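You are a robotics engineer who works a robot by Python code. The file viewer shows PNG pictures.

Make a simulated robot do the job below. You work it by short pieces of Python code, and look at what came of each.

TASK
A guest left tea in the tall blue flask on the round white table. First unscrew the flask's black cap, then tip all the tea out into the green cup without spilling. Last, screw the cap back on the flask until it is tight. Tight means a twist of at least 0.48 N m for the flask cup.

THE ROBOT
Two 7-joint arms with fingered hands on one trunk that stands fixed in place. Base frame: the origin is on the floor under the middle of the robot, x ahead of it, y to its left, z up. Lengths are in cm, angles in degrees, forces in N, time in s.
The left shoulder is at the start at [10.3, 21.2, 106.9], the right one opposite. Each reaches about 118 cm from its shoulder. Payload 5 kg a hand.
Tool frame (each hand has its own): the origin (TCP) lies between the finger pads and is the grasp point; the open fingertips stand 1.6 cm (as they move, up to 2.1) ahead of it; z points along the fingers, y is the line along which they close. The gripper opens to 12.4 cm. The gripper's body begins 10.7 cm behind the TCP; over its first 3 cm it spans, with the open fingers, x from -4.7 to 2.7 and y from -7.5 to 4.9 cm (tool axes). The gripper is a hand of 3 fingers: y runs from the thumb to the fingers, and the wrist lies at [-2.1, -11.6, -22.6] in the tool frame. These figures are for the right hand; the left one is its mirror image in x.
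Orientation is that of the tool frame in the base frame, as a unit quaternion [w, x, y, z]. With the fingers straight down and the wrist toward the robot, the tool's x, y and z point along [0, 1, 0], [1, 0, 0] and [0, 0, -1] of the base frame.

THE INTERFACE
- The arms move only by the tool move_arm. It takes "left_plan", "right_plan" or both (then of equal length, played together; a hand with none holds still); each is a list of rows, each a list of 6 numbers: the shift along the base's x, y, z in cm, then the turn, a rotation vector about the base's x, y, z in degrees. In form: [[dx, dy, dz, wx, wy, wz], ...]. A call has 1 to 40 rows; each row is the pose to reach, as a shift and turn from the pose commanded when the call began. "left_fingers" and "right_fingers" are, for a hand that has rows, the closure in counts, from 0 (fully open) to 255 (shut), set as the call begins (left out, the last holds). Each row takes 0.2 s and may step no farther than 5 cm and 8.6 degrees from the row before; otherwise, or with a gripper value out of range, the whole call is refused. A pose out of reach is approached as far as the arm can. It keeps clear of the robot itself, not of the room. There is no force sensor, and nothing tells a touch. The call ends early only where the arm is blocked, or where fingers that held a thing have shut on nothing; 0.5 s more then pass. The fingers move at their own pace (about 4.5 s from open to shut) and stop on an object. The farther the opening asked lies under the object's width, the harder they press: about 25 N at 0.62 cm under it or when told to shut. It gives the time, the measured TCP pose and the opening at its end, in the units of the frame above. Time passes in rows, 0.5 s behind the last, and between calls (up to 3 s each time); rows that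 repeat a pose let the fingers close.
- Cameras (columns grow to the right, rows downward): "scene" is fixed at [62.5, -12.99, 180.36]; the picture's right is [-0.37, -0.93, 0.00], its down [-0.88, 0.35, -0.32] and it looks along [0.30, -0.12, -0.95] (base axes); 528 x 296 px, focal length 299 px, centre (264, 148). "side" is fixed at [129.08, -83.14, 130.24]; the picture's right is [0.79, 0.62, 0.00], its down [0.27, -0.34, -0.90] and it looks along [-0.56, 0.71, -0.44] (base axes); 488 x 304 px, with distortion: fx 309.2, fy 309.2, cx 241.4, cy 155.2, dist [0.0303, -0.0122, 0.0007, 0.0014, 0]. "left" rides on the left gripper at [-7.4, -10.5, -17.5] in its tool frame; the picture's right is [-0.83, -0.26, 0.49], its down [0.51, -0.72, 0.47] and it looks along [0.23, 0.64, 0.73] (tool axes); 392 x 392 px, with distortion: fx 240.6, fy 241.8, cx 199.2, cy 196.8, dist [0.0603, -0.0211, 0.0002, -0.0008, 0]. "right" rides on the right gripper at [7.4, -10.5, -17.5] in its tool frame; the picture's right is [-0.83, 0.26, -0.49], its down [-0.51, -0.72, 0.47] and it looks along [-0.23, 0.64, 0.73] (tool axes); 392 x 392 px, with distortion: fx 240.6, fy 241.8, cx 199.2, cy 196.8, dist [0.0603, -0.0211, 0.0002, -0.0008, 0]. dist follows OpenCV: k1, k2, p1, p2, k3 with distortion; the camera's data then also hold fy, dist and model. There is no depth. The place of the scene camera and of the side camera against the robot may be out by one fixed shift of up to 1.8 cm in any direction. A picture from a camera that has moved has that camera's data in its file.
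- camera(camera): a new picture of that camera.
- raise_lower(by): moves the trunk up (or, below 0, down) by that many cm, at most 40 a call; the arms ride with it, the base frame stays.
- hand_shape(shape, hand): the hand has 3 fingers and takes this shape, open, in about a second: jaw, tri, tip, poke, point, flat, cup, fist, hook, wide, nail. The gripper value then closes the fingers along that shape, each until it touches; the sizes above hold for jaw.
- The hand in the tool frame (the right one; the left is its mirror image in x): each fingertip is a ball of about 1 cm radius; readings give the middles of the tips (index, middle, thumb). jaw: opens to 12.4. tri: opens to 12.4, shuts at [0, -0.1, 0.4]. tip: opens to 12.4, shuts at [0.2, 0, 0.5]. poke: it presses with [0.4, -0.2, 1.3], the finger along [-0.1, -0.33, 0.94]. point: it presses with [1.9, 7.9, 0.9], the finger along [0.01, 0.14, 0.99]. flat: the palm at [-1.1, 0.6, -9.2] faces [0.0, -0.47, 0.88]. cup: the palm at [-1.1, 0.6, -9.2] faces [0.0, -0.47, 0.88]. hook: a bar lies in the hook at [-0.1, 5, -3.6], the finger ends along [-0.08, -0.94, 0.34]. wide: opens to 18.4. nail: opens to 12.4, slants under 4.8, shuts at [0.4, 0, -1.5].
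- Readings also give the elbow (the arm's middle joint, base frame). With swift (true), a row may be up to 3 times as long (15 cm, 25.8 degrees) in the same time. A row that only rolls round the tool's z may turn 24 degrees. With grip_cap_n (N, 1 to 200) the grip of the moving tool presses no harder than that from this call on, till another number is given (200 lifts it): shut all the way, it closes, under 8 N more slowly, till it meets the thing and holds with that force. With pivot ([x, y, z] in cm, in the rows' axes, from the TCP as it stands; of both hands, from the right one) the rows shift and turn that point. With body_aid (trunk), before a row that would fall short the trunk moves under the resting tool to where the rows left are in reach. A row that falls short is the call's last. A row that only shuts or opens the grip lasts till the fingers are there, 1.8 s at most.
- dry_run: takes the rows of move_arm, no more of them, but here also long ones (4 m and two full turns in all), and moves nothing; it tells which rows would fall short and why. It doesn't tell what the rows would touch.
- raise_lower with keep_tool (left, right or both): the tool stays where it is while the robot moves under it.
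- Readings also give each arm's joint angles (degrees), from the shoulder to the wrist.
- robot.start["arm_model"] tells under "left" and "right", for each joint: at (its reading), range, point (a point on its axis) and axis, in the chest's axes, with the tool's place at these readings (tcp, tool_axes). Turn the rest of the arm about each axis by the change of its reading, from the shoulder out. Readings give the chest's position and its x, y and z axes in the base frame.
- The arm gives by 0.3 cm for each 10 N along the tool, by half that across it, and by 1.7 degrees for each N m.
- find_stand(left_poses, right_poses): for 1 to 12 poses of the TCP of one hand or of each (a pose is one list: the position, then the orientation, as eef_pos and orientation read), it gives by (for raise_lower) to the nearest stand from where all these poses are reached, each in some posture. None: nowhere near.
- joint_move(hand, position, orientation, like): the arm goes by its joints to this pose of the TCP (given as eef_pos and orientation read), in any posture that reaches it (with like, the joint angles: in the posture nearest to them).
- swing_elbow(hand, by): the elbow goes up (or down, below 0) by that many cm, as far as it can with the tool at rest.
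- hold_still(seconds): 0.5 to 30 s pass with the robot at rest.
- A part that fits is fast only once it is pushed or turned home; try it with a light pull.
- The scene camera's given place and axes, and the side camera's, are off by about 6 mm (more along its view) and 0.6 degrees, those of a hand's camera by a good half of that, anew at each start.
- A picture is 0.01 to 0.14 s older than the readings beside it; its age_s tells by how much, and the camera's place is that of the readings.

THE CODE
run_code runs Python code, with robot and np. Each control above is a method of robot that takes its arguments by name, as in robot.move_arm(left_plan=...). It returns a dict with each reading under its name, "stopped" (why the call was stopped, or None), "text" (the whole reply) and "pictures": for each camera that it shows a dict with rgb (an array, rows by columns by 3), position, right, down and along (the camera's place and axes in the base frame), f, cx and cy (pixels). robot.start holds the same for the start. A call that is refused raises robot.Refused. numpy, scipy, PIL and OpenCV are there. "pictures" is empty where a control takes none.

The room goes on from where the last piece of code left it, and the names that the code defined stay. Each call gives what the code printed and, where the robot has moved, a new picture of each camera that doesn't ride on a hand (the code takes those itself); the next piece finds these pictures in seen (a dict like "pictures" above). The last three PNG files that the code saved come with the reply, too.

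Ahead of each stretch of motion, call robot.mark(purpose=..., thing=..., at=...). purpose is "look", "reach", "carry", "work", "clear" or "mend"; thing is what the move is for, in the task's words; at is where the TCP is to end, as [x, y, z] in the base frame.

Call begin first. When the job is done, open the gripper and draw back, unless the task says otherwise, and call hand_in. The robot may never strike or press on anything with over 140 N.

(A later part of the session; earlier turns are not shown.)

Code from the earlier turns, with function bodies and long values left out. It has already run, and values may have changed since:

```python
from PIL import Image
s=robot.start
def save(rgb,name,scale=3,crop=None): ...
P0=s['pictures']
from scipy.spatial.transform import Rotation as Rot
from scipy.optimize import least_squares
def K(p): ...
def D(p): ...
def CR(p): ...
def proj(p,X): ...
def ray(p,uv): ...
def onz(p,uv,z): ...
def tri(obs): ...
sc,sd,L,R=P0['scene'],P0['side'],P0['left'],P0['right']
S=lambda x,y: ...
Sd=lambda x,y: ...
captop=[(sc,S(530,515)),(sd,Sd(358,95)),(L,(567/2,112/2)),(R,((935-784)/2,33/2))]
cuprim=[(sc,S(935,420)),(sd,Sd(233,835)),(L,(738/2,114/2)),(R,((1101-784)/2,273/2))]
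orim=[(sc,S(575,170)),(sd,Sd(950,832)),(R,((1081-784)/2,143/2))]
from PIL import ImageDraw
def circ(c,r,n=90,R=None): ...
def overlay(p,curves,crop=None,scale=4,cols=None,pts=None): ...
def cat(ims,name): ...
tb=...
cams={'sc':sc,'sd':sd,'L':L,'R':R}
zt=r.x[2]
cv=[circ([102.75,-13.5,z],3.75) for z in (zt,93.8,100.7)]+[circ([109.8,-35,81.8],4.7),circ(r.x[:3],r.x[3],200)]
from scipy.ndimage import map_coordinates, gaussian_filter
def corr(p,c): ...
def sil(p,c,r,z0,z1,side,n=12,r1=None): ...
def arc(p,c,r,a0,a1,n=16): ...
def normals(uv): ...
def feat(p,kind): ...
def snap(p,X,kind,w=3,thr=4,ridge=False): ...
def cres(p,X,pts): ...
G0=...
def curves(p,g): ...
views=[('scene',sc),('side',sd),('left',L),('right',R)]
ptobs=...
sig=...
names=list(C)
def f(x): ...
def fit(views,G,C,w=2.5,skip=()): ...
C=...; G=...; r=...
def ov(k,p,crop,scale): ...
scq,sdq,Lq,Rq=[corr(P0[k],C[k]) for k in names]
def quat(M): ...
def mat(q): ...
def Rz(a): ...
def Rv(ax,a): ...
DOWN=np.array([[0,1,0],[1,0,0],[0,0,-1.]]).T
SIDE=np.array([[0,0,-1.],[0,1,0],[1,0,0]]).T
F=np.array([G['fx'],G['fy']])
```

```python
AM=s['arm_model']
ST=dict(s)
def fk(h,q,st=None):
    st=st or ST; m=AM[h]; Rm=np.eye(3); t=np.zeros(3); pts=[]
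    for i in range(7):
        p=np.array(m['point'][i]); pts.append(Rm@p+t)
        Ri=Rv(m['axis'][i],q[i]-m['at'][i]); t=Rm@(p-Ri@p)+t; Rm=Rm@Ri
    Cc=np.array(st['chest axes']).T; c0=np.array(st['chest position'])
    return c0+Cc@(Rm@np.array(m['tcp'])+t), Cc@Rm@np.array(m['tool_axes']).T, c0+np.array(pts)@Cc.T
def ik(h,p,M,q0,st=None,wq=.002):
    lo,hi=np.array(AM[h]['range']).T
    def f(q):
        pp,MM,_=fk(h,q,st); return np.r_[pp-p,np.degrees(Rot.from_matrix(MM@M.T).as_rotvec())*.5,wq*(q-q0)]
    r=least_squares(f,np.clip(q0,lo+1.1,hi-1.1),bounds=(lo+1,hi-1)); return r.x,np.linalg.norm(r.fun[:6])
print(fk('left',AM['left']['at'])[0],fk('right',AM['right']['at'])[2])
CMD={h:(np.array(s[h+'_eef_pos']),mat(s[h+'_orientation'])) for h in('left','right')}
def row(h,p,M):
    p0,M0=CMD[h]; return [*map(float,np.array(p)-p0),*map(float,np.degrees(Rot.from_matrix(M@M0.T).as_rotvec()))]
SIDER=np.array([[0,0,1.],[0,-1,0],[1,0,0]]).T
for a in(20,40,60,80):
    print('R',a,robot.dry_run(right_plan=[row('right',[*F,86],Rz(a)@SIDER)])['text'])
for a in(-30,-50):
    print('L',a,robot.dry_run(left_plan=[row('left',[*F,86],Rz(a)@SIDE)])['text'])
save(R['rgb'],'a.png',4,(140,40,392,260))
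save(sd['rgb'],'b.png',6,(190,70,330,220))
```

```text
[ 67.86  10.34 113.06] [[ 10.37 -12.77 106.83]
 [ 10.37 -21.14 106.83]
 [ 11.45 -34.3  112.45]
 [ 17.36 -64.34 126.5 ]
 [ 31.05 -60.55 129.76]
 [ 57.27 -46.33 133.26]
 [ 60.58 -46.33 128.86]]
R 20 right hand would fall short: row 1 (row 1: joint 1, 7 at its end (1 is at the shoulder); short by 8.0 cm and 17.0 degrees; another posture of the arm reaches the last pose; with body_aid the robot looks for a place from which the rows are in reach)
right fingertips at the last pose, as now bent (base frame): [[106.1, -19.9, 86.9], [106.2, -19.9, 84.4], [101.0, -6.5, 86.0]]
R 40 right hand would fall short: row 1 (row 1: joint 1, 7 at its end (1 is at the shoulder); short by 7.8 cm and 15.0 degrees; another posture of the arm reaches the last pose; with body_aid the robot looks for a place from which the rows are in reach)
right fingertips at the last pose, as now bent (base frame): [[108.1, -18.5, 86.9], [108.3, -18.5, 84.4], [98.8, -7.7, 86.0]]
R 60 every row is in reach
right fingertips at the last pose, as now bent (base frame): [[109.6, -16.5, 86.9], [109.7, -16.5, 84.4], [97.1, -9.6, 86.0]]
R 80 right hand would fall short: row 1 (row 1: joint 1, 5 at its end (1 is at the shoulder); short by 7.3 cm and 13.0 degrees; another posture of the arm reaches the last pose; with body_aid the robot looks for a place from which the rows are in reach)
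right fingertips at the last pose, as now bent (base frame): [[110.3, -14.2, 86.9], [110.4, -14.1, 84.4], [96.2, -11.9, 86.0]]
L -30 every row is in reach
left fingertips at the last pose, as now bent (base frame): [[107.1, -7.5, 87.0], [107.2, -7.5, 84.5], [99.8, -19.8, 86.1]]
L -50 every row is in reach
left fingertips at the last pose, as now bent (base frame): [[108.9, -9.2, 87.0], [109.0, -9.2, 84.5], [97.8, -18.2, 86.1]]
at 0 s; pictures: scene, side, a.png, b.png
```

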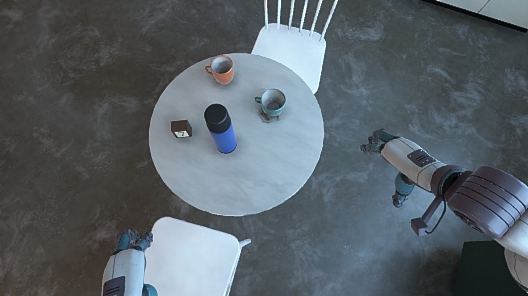

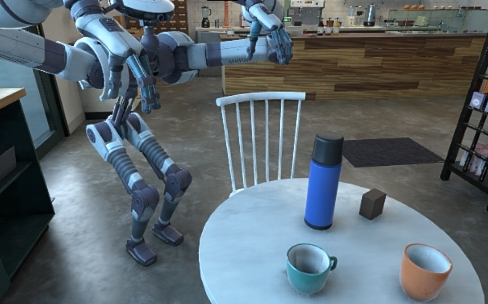

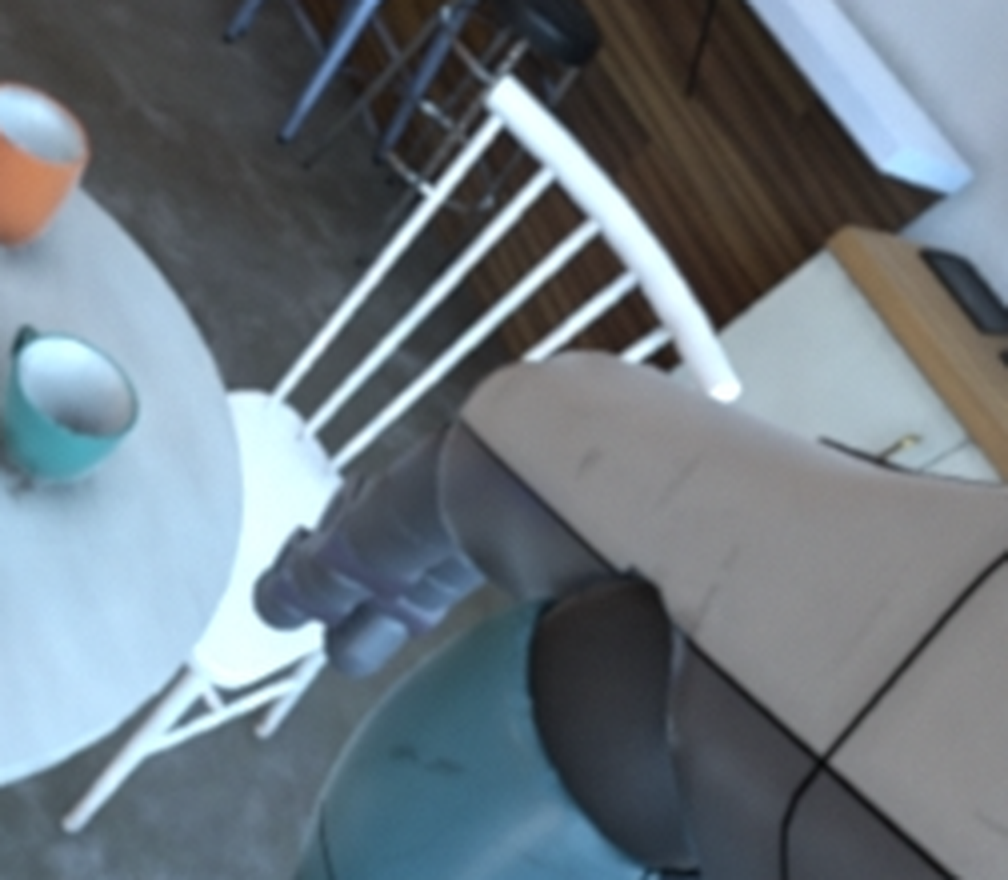

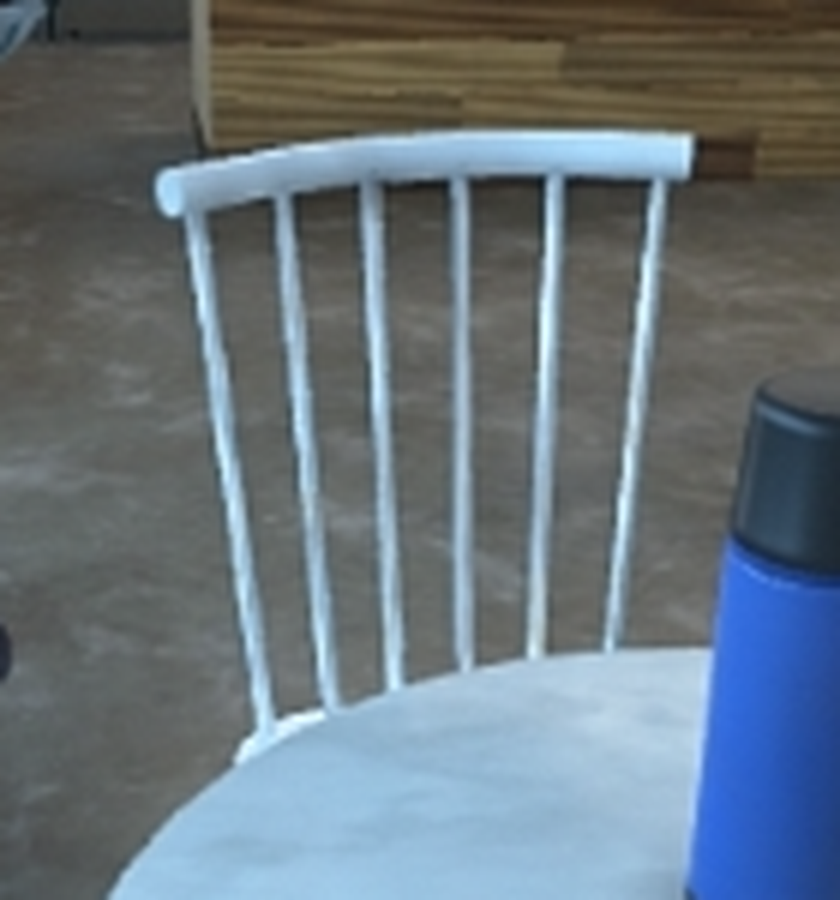

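```python
foot=tri([(scq,(800/3,88/3)),(Rq,(140+275/4,40+402/4))]);print(foot)
n=np.cross(ray(scq,(800/3,88/3)),ray(scq,(797/3,0)));d=ray(Rq,(140+508/4,40+100/4))
top=Rq['position']+d*((scq['position']-Rq['position'])@n)/(d@n);print(top)
for z in(85,88,91):
    print(z,'far rail',np.linalg.norm(onz(Rq,(140+497/4,40+88/4),z)-onz(Rq,(140+728/4,40+392/4),z)),'near',[onz(sdq,(190+u/6,70+v/6),z) for u,v in[(168,192),(430,153),(690,157)]])
print('near spindle foot',onz(sdq,(190+265/6,70+735/6),foot[0][2]),onz(Lq,(445/2,748/2),foot[0][2]))
def interp(p0,M0,p1,M1,n):
    rv=Rot.from_matrix(M1@M0.T).as_rotvec()
    return [(np.array(p0)+(np.array(p1)-np.array(p0))*t,Rot.from_rotvec(rv*t).as_matrix()@M0) for t in np.linspace(0,1,n+1)[1:]]
def sols(h,p,M,n=25,st=None):
    rng=np.random.default_rng(0); lo,hi=np.array(AM[h]['range']).T; out=[]
    for i in range(n):
        q,e=ik(h,np.array(p),M,rng.uniform(lo,hi)*.8,st,wq=.0005)
        if e<.2: out.append((fk(h,q,st)[2][3],q))
    out.sort(key=lambda a:-a[0][2]); return out
for h,M in(('left',Rz(-55)@SIDE),('right',Rz(55)@SIDER)):
    print(h)
    for e,q in sols(h,[*F,86],M): print(e,q.round())
```

```text
(array([167.33, -56.13,  47.59]), [0.4, 0.4])
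[172.75 -56.51  92.52]
85 far rail 48.9856601941081 near [array([24.63, 32.48, 85.  ]), array([34.68, 57.54, 85.  ]), array([54.06, 71.51, 85.  ])]
88 far rail 45.609242709961265 near [array([31.73, 24.65, 88.  ]), array([41.1 , 48.02, 88.  ]), array([59.16, 61.04, 88.  ])]
91 far rail 42.23282522581441 near [array([38.82, 16.83, 91.  ]), array([47.52, 38.5 , 91.  ]), array([64.27, 50.58, 91.  ])]
near spindle foot [48.46 16.25 47.59] [65.12 41.48 47.59]
left
[55.03 33.09 93.97] [ 111.   19.  -94.   75.  -27.  -42. -161.]
[54.85 33.13 93.38] [110.  19. -92.  75. 153.  41.  17.]
[53.67 33.   89.89] [ 105.   18.  -84.   75.  -28.  -39. -170.]
[53.49 32.94 89.39] [ 104.   18.  -83.   75.  -28.  -38. -171.]
[47.63 27.11 77.19] [ 86.  10. -50.  75. 155.  28. -26.]
[45.71 23.88 74.49] [ 81.   6. -41.  75. -21. -26. 140.]
[44.28 21.06 72.89] [ 78.   2. -34.  75. 163.  24. -51.]
[43.49 19.35 72.17] [ 77.  -0. -30.  75. -14. -23. 122.]
[38.33  3.35 72.17] [ 71. -22.   1.  75.  15. -23.  58.]
[38.33  3.35 72.17] [ 71. -22.   1.  75.  15. -23.  58.]
[38.33  3.35 72.17] [ 71. -22.   1.  75.  15. -23.  58.]
[38.33  3.35 72.17] [ 71. -22.   1.  75.  15. -23.  58.]
[42.42 16.81 71.4 ] [ 75.  -3. -25.  75. -10. -23. 112.]
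[42.38 16.71 71.38] [ 75.  -4. -25.  75. -10. -22. 111.]
[39.72  8.92 70.92] [ 72. -14. -10.  75.   5. -22.  79.]
[40.07 10.1  70.82] [ 72. -13. -12.  75.   3. -22.  84.]
right
[ 51.45 -45.73 109.95] [-45. 146.  46.  82. 139.  43.  63.]
[ 47.16 -50.53  97.62] [ 114.   42.  -97.   82.  -42.  -29. -142.]
[ 47.11 -50.54  97.5 ] [113.  42. -97.  82. 138.  29.  38.]
[ 43.97 -49.52  87.66] [  95.   40.  -68.   82.  -32.  -20. -171.]
[ 43.3  -48.73  85.47] [ 92.  39. -62.  82. 153.  18.  -0.]
[ 41.43 -44.95  79.08] [ 82.  33. -43.  82.  -3. -15. 143.]
[ 41.43 -44.94  79.07] [ 82.  33. -43.  82.  -3. -15. 143.]
[ 40.35 -41.    75.07] [  76.   27.  -31.   82. -163.   16.  -67.]
[ 40.33 -40.92  75.  ] [ 76.  27. -31.  82.  17. -16. 112.]
[ 40.3  -40.74  74.86] [ 76.  26. -31.  82.  18. -16. 111.]
[42.32 -5.17 74.79] [ 78. -22.  36.  82.  37. -50.  20.]
[42.32 -5.17 74.79] [ 78. -22.  36.  82.  37. -50.  20.]
[42.31 -5.17 74.79] [  78.  -22.   36.   82. -143.   50. -160.]
[ 39.44 -34.74  71.16] [ 72.  18. -18.  82.  34. -21.  83.]
[ 39.4  -34.36  70.99] [  72.   17.  -17.   82. -145.   21.  -99.]
[ 40.63 -11.81  70.78] [ 73. -13.  22.  82.  41. -43.  32.]
[ 40.36 -13.27  70.21] [ 72. -11.  19.  82.  42. -42.  35.]
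[ 40.22 -14.1   69.93] [  72.  -10.   17.   82. -138.   41. -144.]
[ 40.05 -15.21  69.6 ] [ 71.  -8.  15.  82.  42. -40.  38.]
[ 40.02 -15.38  69.55] [ 71.  -8.  15.  82.  42. -40.  38.]
[ 39.95 -15.87  69.42] [  71.   -7.   14.   82. -138.   39. -141.]
[ 39.15 -29.5   69.36] [  70.   11.   -8.   82. -140.   26. -113.]
[ 39.13 -27.98  69.04] [  70.    9.   -6.   82. -139.   27. -117.]
at 0 s; pictures: none, as the robot has not moved
```

```python
c1=tri([(scq,(1393/3,726/3)),(sdq,(163/3,640/3))]);print('shelf floor corner',c1,onz(sdq,(163/3,640/3),0),onz(scq,(1393/3,726/3),0),onz(sdq,(20/3,850/3),0))
for z in(85,90,95,100,105): print(z,onz(sdq,(76/3,264/3),z),onz(sdq,(0,290/3),z),onz(sdq,(0,265/3),z))
def toolpts(h,X,st=None):
    st=st or ST; return np.array(st[h+'_eef_pos'])+np.atleast_2d(X)@mat(st[h+'_orientation']).T
def grid(h):
    cv=[toolpts(h,[[0,y,z] for y in np.linspace(-10,10,9)]) for z in(0,-5,-10)]+[toolpts(h,[[0,y,z] for z in np.linspace(-10,0,9)]) for y in(-5,0,5)]
    return cv+[toolpts(h,t) for t in ST[h+'_fingertips']]
cat([overlay(sdq,grid('right'),(85,10,175,125),8),overlay(sdq,grid('left'),(235,0,305,75),10)],'a.png')
cat([overlay(scq,grid('right'),(350,115,460,225),8)],'b.png')
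cat([overlay(Rq,grid('right'),(140,110,392,392),3),overlay(Lq,grid('left'),(0,110,252,392),3)],'c.png')
```

```text
shelf floor corner (array([ 46.21, -64.07,  82.62]), [5.97, 5.97]) [-78.8  -22.92   0.  ] [  24.67 -119.24    0.  ] [-36.   -64.69   0.  ]
85 [-80.98 -17.51  85.  ] [-69.95 -33.47  85.  ] [-90.76 -26.97  85.  ]
90 [-57.25 -24.92  90.  ] [-47.46 -39.08  90.  ] [-65.93 -33.31  90.  ]
95 [-33.52 -32.33  95.  ] [-24.98 -44.69  95.  ] [-41.1  -39.65  95.  ]
100 [ -9.79 -39.74 100.  ] [ -2.49 -50.3  100.  ] [-16.27 -45.99 100.  ]
105 [ 13.94 -47.14 105.  ] [ 19.99 -55.91 105.  ] [  8.57 -52.34 105.  ]
at 0 s; pictures: a.png, b.png, c.png
```

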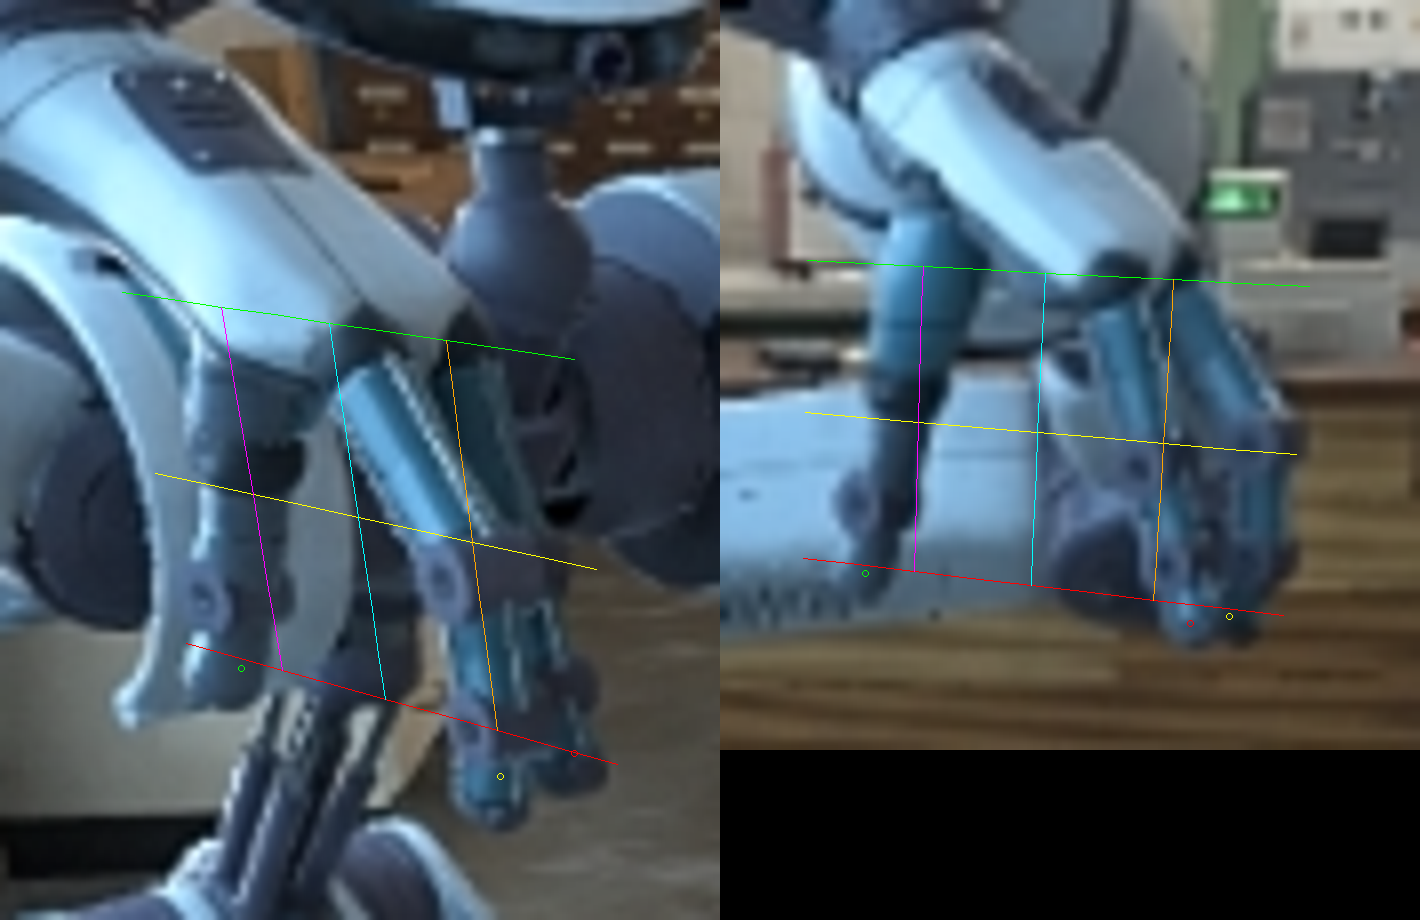

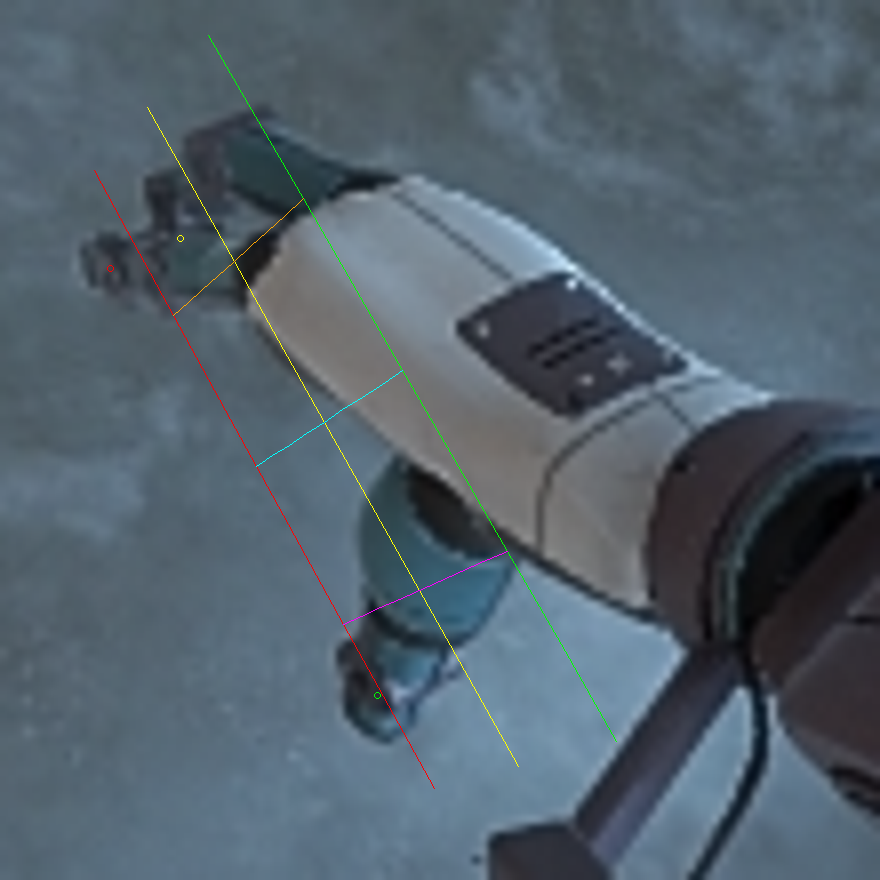

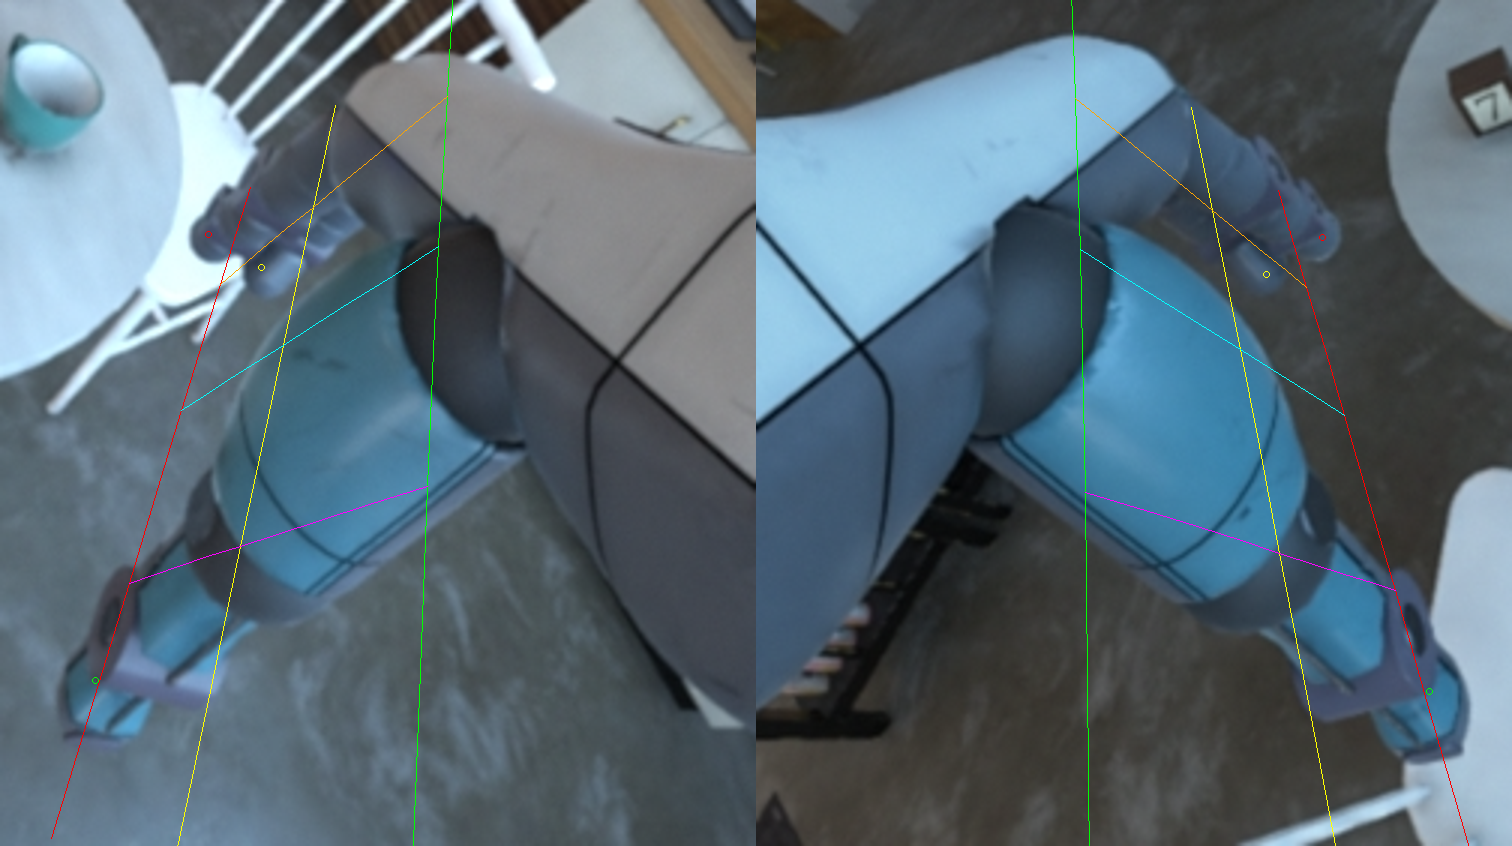

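```python
for W in ([103.2,-13.35],[92,-10],[86,-10]):
    for sgn in(-1,1):
        angs=[-20+sgn*10*i for i in range(16)]
        t=robot.dry_run(left_plan=[row('left',[*W,97.5],Rz(a)@DOWN) for a in angs])['text']
        print(W,sgn,t[:330].split('\n')[0])
```

```text
[103.2, -13.35] -1 left hand would fall short: row 5, 6, 7, 8, 9, 10, 11, 12, 13, 14, 15, 16 (row 5: the arm is stretched; short by 0.1 cm and 4.0 degrees; no clear posture reaches the last pose from here; with body_aid the robot looks for a place from which the rows are in reach)
[103.2, -13.35] 1 left hand would fall short: row 7, 8, 9, 10, 11, 12, 13, 14, 15, 16 (row 7: joint 2 at its end (1 is at the shoulder); short by 0.1 cm and 4.0 degrees; no clear posture reaches the last pose from here; with body_aid the robot looks for a place from which the rows are in reach)
[92, -10] -1 left hand would fall short: row 11, 12, 13, 14, 15, 16 (row 11: the arm is stretched; short by 0.1 cm and 4.0 degrees; no clear posture reaches the last pose from here; with body_aid the robot looks for a place from which the rows are in reach)
[92, -10] 1 left hand would fall short: row 13, 14, 15, 16 (row 13: joint 2, 6 at its end (1 is at the shoulder); short by 0.1 cm and 5.0 degrees; no clear posture reaches the last pose from here; with body_aid the robot looks for a place from which the rows are in reach)
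[86, -10] -1 left hand would fall short: row 15, 16 (row 15: joint 6 at its end (1 is at the shoulder); short by 0.0 cm and 9.0 degrees; no clear posture reaches the last pose from here; it does with the tool turned by [5.0, -30.0, 0.0] degrees about the base axes; with body_aid the robot looks for a place from which the rows are in reach)
[86, -10] 1 left hand would fall short: row 16 (row 16: joint 3, 6 at its end (1 is at the shoulder); short by 0.3 cm and 12.0 degrees; no clear posture reaches the last pose from here; it does with the tool turned by [-23.0, -19.0, 0.0] degrees about the base axes; with body_aid the robot looks for a place from which the rows are in reach)
at 0 s; pictures: scene, side
```

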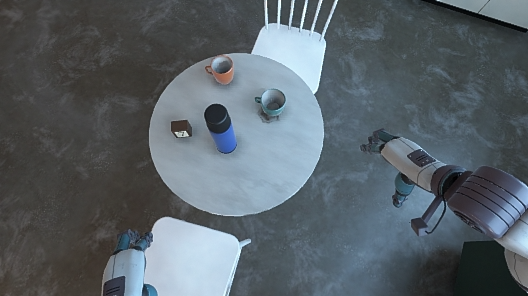

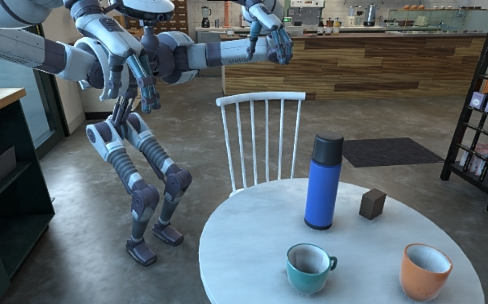

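```python
PSI=50; MG=Rz(PSI)@SIDER; ZG=85.8; DEEP=1.8
pg=np.array([*F,ZG])+DEEP*MG[:,2]
ppre=pg-16*MG[:,2]+[0,0,3]
qpre,e=ik('right',ppre,MG,np.array([105,55,-90,100,140,30,30.]));print(qpre,e,fk('right',qpre)[2][3])
q0=np.array(AM['right']['at'])
for t in np.linspace(0,1,11):
    q=q0+(qpre-q0)*t;p,M,pts=fk('right',q);print(round(t,1),p,M[:,2],'elb',pts[3],'wr',pts[5])
def sim(h,q,poses,every=1):
    for i,(p,M) in enumerate(poses):
        q,e=ik(h,np.array(p),M,q,wq=.005)
        if i%every==0 or i==len(poses)-1:
            pts=fk(h,q)[2];print(np.array(p),q.round(),round(e,2),'elb',pts[3].round(),'wr',pts[5].round())
    return q
q=sim('right',qpre,interp(ppre,MG,pg,MG,4),4)
pw=pg+[86-F[0],-10-F[1],0]
qw=sim('right',q,interp(pg,MG,pw,MG,4),4)
for az in(80,100):
    print('pour az',az)
    u=np.array([np.cos(np.radians(az)),np.sin(np.radians(az)),0]); ax=np.cross([0,0,1],u)
    M0=Rz(az-90+25)@SIDER; lip=-DEEP*M0[:,2]+[0,0,13]+2.3*u
    ps=[(np.array([110.4,-35,zz])-1*u-Rv(ax,a)@lip,Rv(ax,a)@M0) for a,zz in[(50,97),(60,92),(70,88),(80,85),(90,84),(100,84),(110,84),(120,84),(130,84)]]
    sim('right',qw,interp(pw,MG,*ps[0],6)+ps[1:],2)
```

```text
[108.49  58.81 -89.95  99.61 144.57  32.15  26.74] 0.00018986510129071136 [ 36.78 -60.2   97.99]
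0.0 [ 68.85 -44.2  110.71] [ 0. -0. -1.] elb [ 17.36 -64.34 126.5 ] wr [ 57.27 -46.33 133.26]
0.1 [ 69.63 -46.49 108.14] [ 0.08  0.22 -0.97] elb [ 14.53 -66.32 122.42] wr [ 56.27 -52.92 128.82]
0.2 [ 71.03 -47.68 105.6 ] [ 0.17  0.42 -0.89] elb [ 12.89 -67.78 117.81] wr [ 55.71 -57.8  123.21]
0.3 [ 73.09 -47.82 103.14] [ 0.26  0.6  -0.76] elb [ 12.53 -68.67 112.98] wr [ 55.92 -60.64 116.85]
0.4 [ 75.75 -46.93 100.79] [ 0.35  0.72 -0.6 ] elb [ 13.45 -69.   108.27] wr [ 57.04 -61.32 110.27]
0.5 [ 78.89 -45.    98.54] [ 0.42  0.8  -0.42] elb [ 15.58 -68.75 104.02] wr [ 58.99 -59.88 103.99]
0.6 [ 82.32 -42.06  96.36] [ 0.47  0.84 -0.27] elb [ 18.76 -67.96 100.54] wr [ 61.53 -56.55  98.47]
0.7 [ 85.79 -38.17  94.27] [ 0.52  0.85 -0.14] elb [ 22.76 -66.65  98.05] wr [ 64.28 -51.75  93.96]
0.8 [ 89.04 -33.59  92.28] [ 0.56  0.83 -0.05] elb [ 27.3  -64.88  96.75] wr [ 66.9  -46.    90.57]
0.9 [ 91.84 -28.74  90.43] [ 0.6  0.8 -0. ] elb [ 32.08 -62.71  96.72] wr [ 69.09 -39.9   88.19]
1.0 [ 94.08 -24.23  88.8 ] [ 0.64  0.77 -0.  ] elb [ 36.78 -60.2   97.99] wr [ 70.72 -34.06  86.67]
[ 96.65 -21.17  88.05] [109.  54. -90.  96. 146.  33.  26.] 0.0 elb [ 40. -58.  97.] wr [ 73. -31.  86.]
[104.37 -11.97  85.8 ] [109.  40. -90.  82. 146.  33.  25.] 0.0 elb [ 48. -49.  95.] wr [ 81. -22.  84.]
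[100.06 -11.14  85.8 ] [109.  43. -92.  90. 148.  38.  23.] 0.0 elb [ 46. -51.  95.] wr [ 77. -21.  84.]
[87.16 -8.62 85.8 ] [106.  50. -94. 111. 150.  52.  17.] 0.0 elb [ 42. -55.  95.] wr [ 64. -18.  84.]
pour az 80
[ 90.95 -15.03  86.47] [110.  52. -95. 107. 153.  51.  10.] 0.0 elb [ 41. -57.  97.] wr [ 67. -23.  85.]
[ 98.54 -27.84  87.81] [116.  54. -98.  96. 155.  50.  -2.] 0.0 elb [ 40. -58. 100.] wr [ 73. -31.  87.]
[106.14 -40.65  89.15] [ 119.   52. -101.   80.  152.   48.  -11.] 0.0 elb [ 42. -57. 102.] wr [ 81. -39.  88.]
[109.74 -48.11  86.83] [ 119.   48. -105.   66.  143.   46.  -16.] 0.0 elb [ 44. -54. 101.] wr [ 85. -45.  85.]
[109.56 -49.14  84.26] [ 120.   48. -111.   64.  137.   46.  -26.] 0.0 elb [ 45. -54. 101.] wr [ 84. -47.  83.]
[109.66 -48.61  87.77] [ 126.   48. -116.   67.  137.   44.  -44.] 0.0 elb [ 45. -55. 105.] wr [ 84. -46.  87.]
[110.01 -46.6   91.83] [ 134.   47. -122.   71.  140.   41.  -63.] 0.0 elb [ 45. -54. 109.] wr [ 85. -44.  92.]
[110.28 -45.1   93.54] [ 137.   46. -126.   72.  143.   40.  -73.] 0.0 elb [ 45. -54. 111.] wr [ 85. -43.  94.]
pour az 100
[ 91.64 -14.93  86.47] [110.  52. -95. 105. 149.  47.  13.] 0.0 elb [ 41. -57.  97.] wr [ 68. -24.  85.]
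[100.62 -27.55  87.81] [114.  54. -96.  89. 141.  36.  10.] 0.0 elb [ 41. -58.  99.] wr [ 76. -35.  86.]
[109.59 -40.17  89.15] [116.  50. -96.  66. 120.  27.  19.] 0.0 elb [ 43. -55. 100.] wr [ 85. -46.  87.]
[114.27 -47.55  86.83] [ 117.   41. -106.   43.   95.   31.   37.] 0.0 elb [ 48. -50. 100.] wr [ 90. -53.  85.]
[114.45 -48.57  84.26] [ 117.   39. -110.   37.   87.   36.   29.] 0.0 elb [ 49. -49.  99.] wr [ 90. -55.  83.]
[114.36 -48.05  87.77] [ 121.   41. -112.   42.   83.   35.   12.] 0.0 elb [ 48. -50. 102.] wr [ 90. -55.  87.]
[114.   -46.03  91.83] [ 126.   44. -112.   50.   80.   31.   -7.] 0.0 elb [ 47. -52. 105.] wr [ 89. -53.  92.]
[113.74 -44.53  93.54] [ 128.   45. -112.   54.   80.   28.  -18.] 0.0 elb [ 47. -53. 106.] wr [ 89. -51.  94.]
at 0 s; pictures: none, as the robot has not moved
```

```python
fl=lambda a:[float(v) for v in a]
def upd(r):
    global ST
    ST={**ST,**{k:v for k,v in r.items() if k!='pictures'}}
    if r.get('stopped'): print('STOPPED',r['stopped'],'\n',r['text'])
    return r
def show(h):
    p,M=CMD[h]; pm=np.array(ST[h+'_eef_pos']); Mm=mat(ST[h+'_orientation'])
    print(h,'t',ST['time_s'],'pos',pm,'err',pm-p,'rot err',np.degrees(Rot.from_matrix(Mm@M.T).as_rotvec()),'w',ST[h+'_width'],'\n  tips',ST[h+'_fingertips'],'q',ST[h+'_joint angles'],'elb',ST[h+'_elbow'])
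def cam(k): return robot.camera(camera=k)['pictures'][k]
robot.mark(purpose='reach',thing='tall blue flask',at=fl(pg))
r=upd(robot.joint_move(hand='right',position=fl(ppre),orientation=quat(MG),like=fl(qpre)))
CMD['right']=(ppre,MG);print(r['text']);show('right')
R1=cam('right')
cat([ov('right',R1,None,3)],'a.png')
```

```text
time_s: 5.2
left_eef_pos: [67.75, 10.38, 113.11]
left_orientation: [0.0, 0.707, 0.707, -0.001]
left_width: 12.36
left_shape: jaw
left_fingertips: [[-0.95, 7.06, 0.45], [1.6, 7.04, 0.52], [0.0, -7.18, 0.27]]
left_joint angles: [131.8, 39.4, -56.4, 116.1, 72.1, -110.4, 66.1]
left_elbow: [48.77, 49.22, 112.31]
right_eef_pos: [94.09, -24.19, 88.75]
right_orientation: [-0.298, 0.64, 0.299, 0.642]
right_width: 12.39
right_shape: jaw
right_fingertips: [[0.83, 7.11, 0.43], [-1.6, 7.18, 0.49], [-0.01, -7.14, 0.29]]
right_joint angles: [105.4, 58.5, -86.1, 99.3, 144.7, 31.4, 24.8]
right_elbow: [36.51, -60.15, 96.89]
trunk travel left (down, up): [-25.8, 30.6]
chest position: [8.77, 0.04, 108.04]
chest axes: [[0.7988, 0.0, -0.6017], [0.0, 1.0, -0.0001], [0.6017, 0.0001, 0.7988]]
right t 5.2 pos [ 94.09 -24.19  88.75] err [ 0.01  0.04 -0.05] rot err [-0.   -0.18 -0.06] w 12.39 
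  tips [[0.83, 7.11, 0.43], [-1.6, 7.18, 0.49], [-0.01, -7.14, 0.29]] q [105.4, 58.5, -86.1, 99.3, 144.7, 31.4, 24.8] elb [36.51, -60.15, 96.89]
at 5 s; pictures: scene, side, a.png
```

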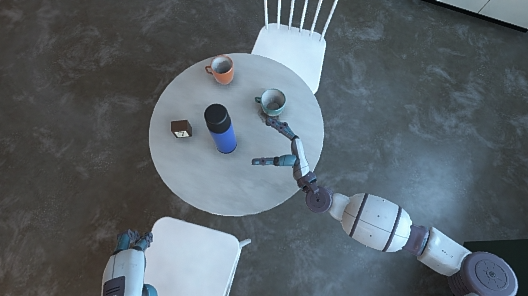

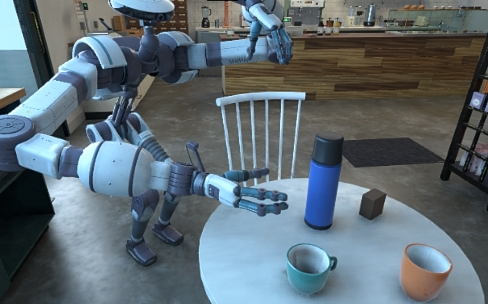

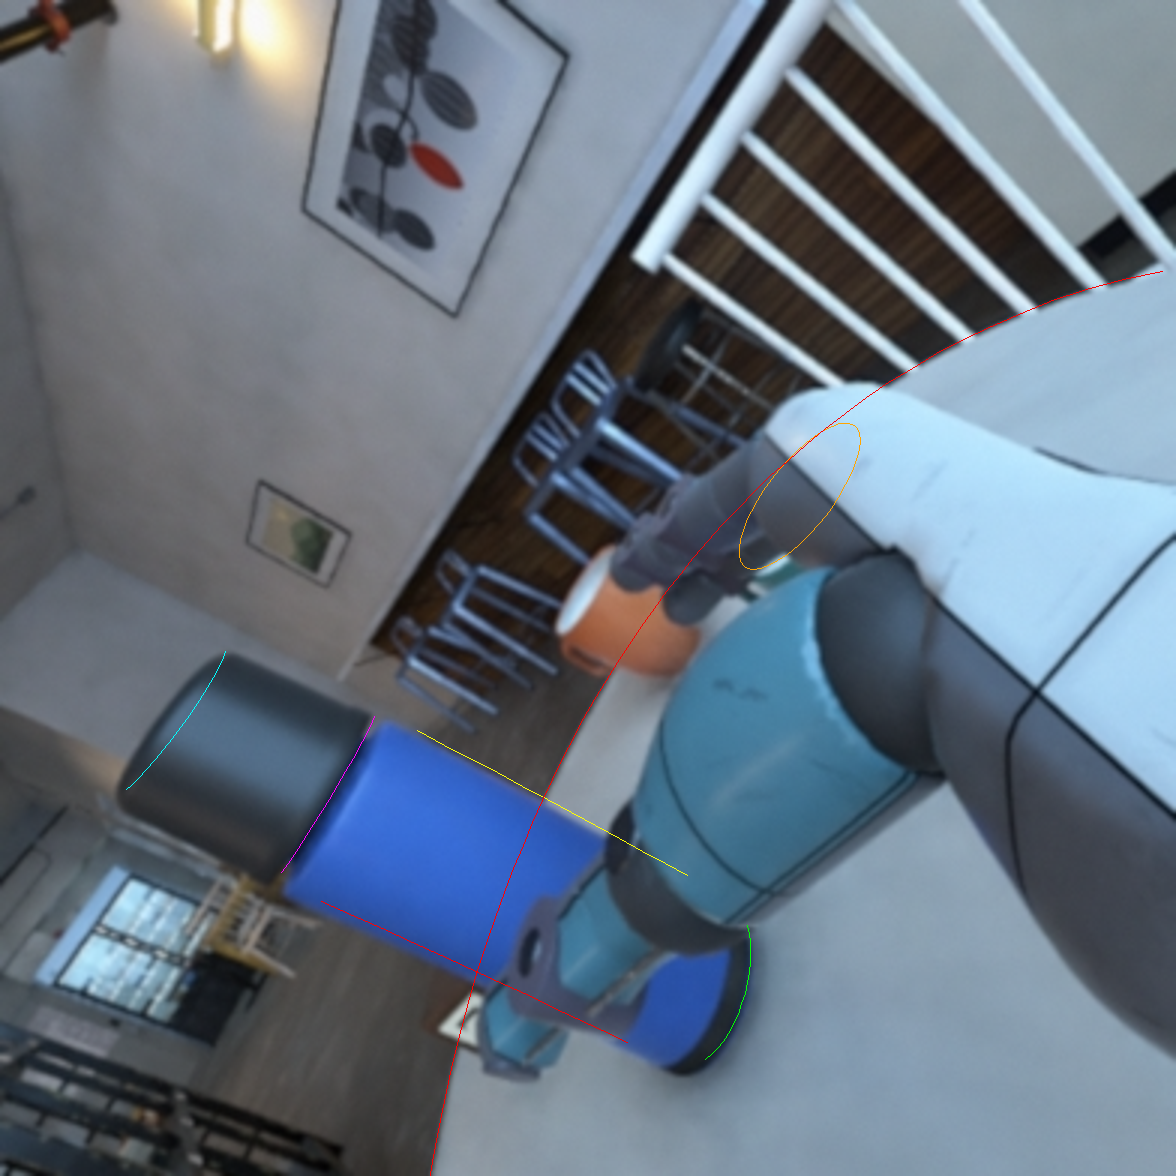

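```python
views.append(('right',R1)); skip={(4,'top'),(4,'cup')}
for w in(4,2.5,2): G,C,meas,r=fit(views,G,C,w,skip)
print({k:round(float(v),2) for k,v in G.items()},C,np.std(r.fun))
cat([ov('right',R1,(20,190,280,380),4)],'a.png')
scq,sdq=corr(seen['scene'],C['scene']),corr(seen['side'],C['side'])
cat([overlay(scq,grid('right'),(240,100,330,190),9),overlay(sdq,grid('right')[-3:],(200,150,300,230),8)],'b.png')
```

```text
{'fx': 103.42, 'fy': -13.19, 'fr': 3.76, 'zt': 74.2, 'zc': 93.94, 'rc': 3.5, 'ztop': 100.55, 'rt': 3.17, 'cx': 110.58, 'cy': -34.89, 'cz': 81.52, 'cr': 4.37, 'tx': 108.84, 'ty': -19.03, 'tr': 33.13} {'scene': array([-0.89,  0.03,  1.48, -0.06,  0.13, -0.47]), 'side': array([ 0.61,  0.95, -0.07, -0.33, -0.43,  0.34]), 'left': array([-0.04,  0.04,  0.17, -0.2 ,  0.22,  0.03]), 'right': array([-0.01, -0.21, -0.08, -0.09, -0.02,  0.37])} 0.37064601061338937
at 5 s; pictures: a.png, b.png
```

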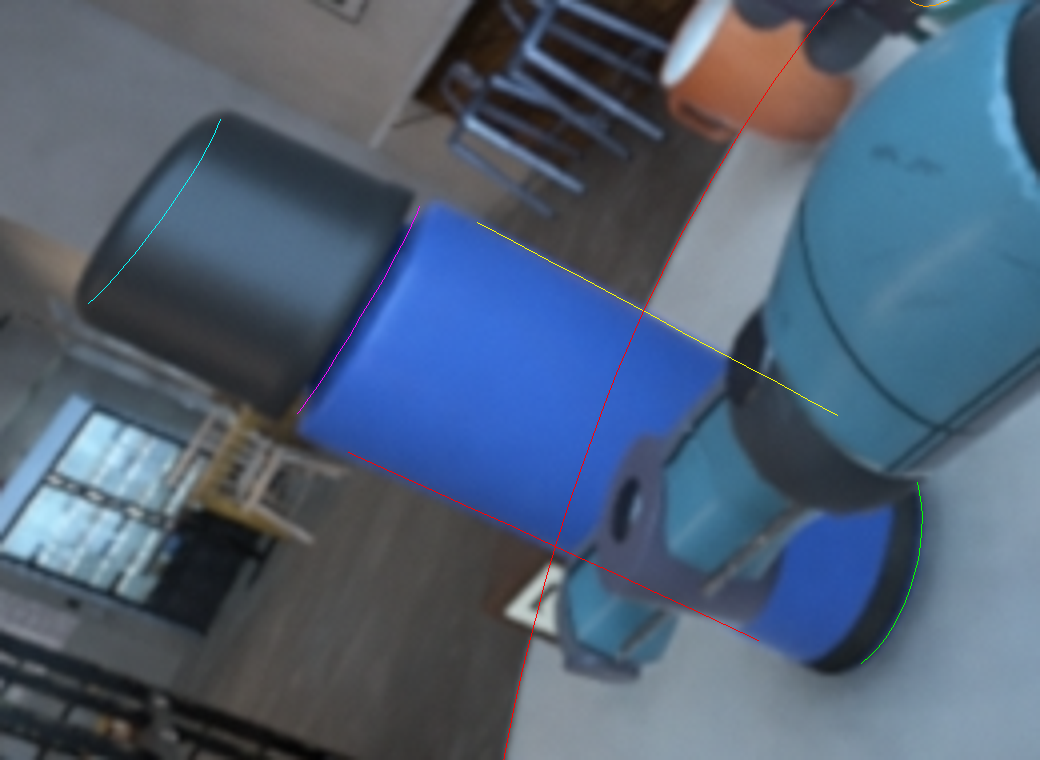

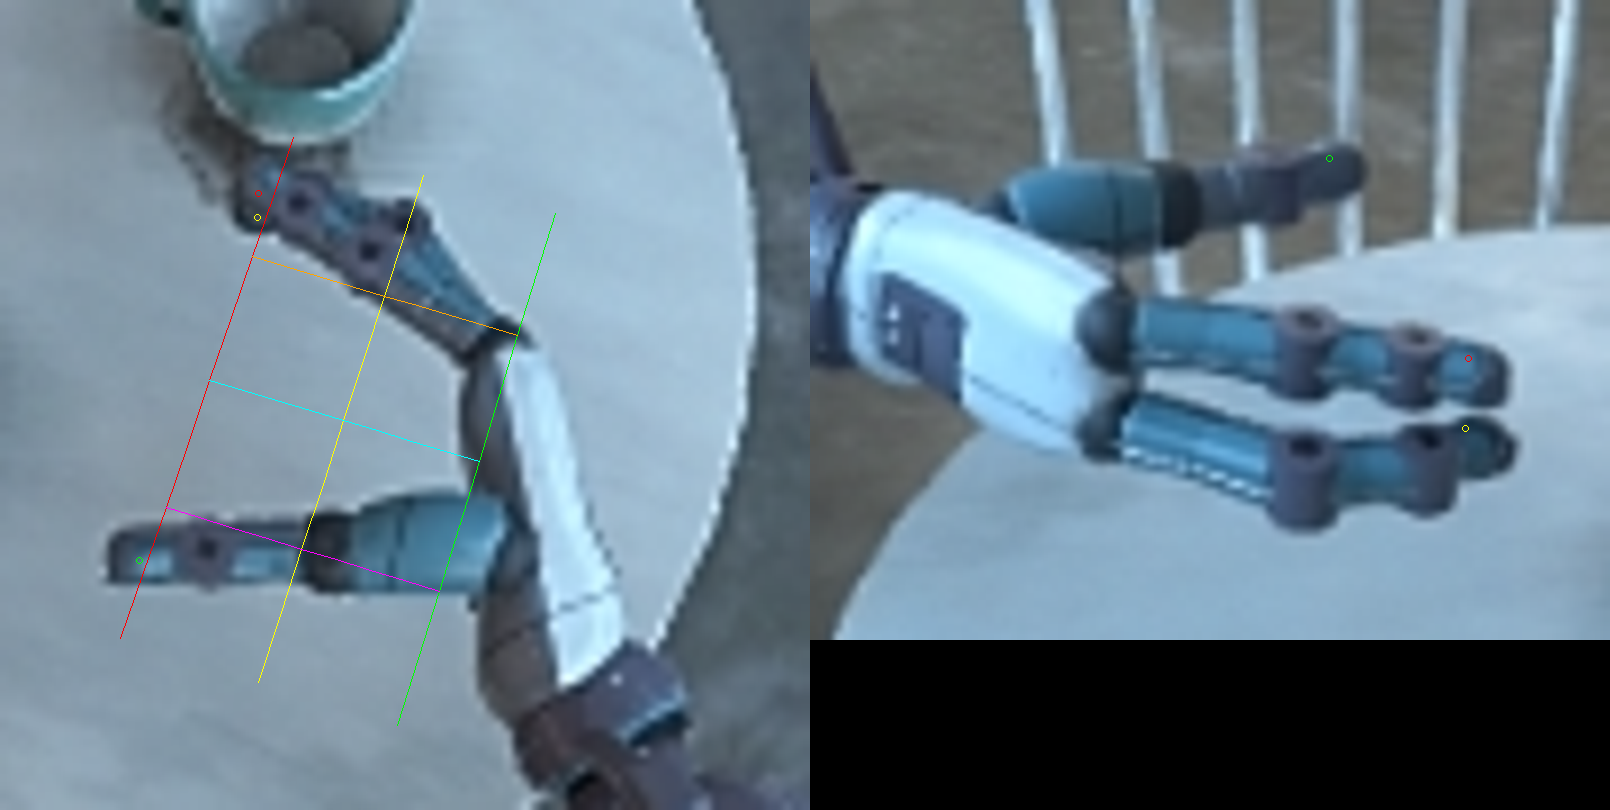

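```python
F=np.array([G['fx'],G['fy']]); DEEP=1.2
pg=np.array([*F,ZG])+DEEP*MG[:,2]
def ease(n):
    t=np.linspace(0,1,n+1)[1:]; return (1-np.cos(np.pi*t))/2
def trap(n,k=3):
    v=np.minimum(1,np.minimum(np.arange(n)+1,n-np.arange(n))/(k+1)); return np.cumsum(v)/v.sum()
def line(h,p1,M1,n,ts=None,start=None):
    p0,M0=start or CMD[h]; rv=Rot.from_matrix(M1@M0.T).as_rotvec()
    return [(p0+(np.array(p1)-p0)*t,Rot.from_rotvec(rv*t).as_matrix()@M0) for t in (trap(n) if ts is None else ts)]
def go(left=None,right=None,dry=False,**kw):
    a={}
    for h,ps in(('left',left),('right',right)):
        if ps is not None: a[h+'_plan']=[row(h,p,M) for p,M in ps]
    if dry: print(robot.dry_run(**a)['text']); return
    r=upd(robot.move_arm(**a,**kw))
    for h,ps in(('left',left),('right',right)):
        if ps is not None: CMD[h]=(np.array(ps[-1][0],float),ps[-1][1]); show(h)
    if r.get('stopped'): raise RuntimeError(r['stopped'])
    return r
robot.mark(purpose='reach',thing='tall blue flask',at=fl(pg))
go(right=line('right',pg,MG,9),right_fingers=20)
r=go(right=[CMD['right']]*2,right_fingers=255)
print(r['text'])
R2=cam('right');S2=cam('scene');D2=cam('side')
cat([ov('right',R2,None,2.5)],'a.png')
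cat([ov('scene',S2,(190,90,290,180),8),ov('side',D2,(270,125,370,240),6)],'b.png')
```

```text
right t 7.4 pos [104.23 -12.25  85.73] err [ 0.04  0.03 -0.07] rot err [ 0.03 -0.25  0.12] w 11.61 
  tips [[0.77, 6.07, 0.68], [-1.59, 6.81, 0.44], [-0.03, -6.75, 0.28]] q [106.2, 39.5, -86.2, 81.5, 145.8, 32.1, 22.7] elb [46.97, -48.77, 93.4]
right t 10.6 pos [104.23 -12.16  85.93] err [0.04 0.12 0.13] rot err [-0.19 -0.36 -0.17] w 6.85 
  tips [[0.79, 4.6, 0.81], [-1.6, 3.87, 0.5], [0.19, -3.57, 0.26]] q [106.3, 39.5, -86.3, 81.6, 145.9, 32.3, 22.5] elb [46.97, -48.77, 93.4]
time_s: 10.6
left_eef_pos: [67.72, 10.38, 113.13]
left_orientation: [0.0, 0.707, 0.707, -0.001]
left_width: 12.36
left_shape: jaw
left_fingertips: [[-0.95, 7.06, 0.45], [1.6, 7.04, 0.52], [0.0, -7.18, 0.27]]
left_joint angles: [131.7, 39.5, -56.4, 116.1, 72.1, -110.4, 66.1]
left_elbow: [48.77, 49.22, 112.31]
right_eef_pos: [104.23, -12.16, 85.93]
right_orientation: [-0.296, 0.64, 0.3, 0.643]
right_width: 6.85
right_shape: jaw
right_fingertips: [[0.79, 4.6, 0.81], [-1.6, 3.87, 0.5], [0.19, -3.57, 0.26]]
right_joint angles: [106.3, 39.5, -86.3, 81.6, 145.9, 32.3, 22.5]
right_elbow: [46.97, -48.77, 93.4]
right joints allow a turn about the tool's z of: [10.0, -130.0]
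trunk travel left (down, up): [-25.8, 30.6]
chest position: [8.66, -0.03, 108.17]
chest axes: [[0.7992, -0.0001, -0.601], [0.0, 1.0, -0.0001], [0.601, 0.0001, 0.7992]]
at 11 s; pictures: scene, side, a.png, b.png
```

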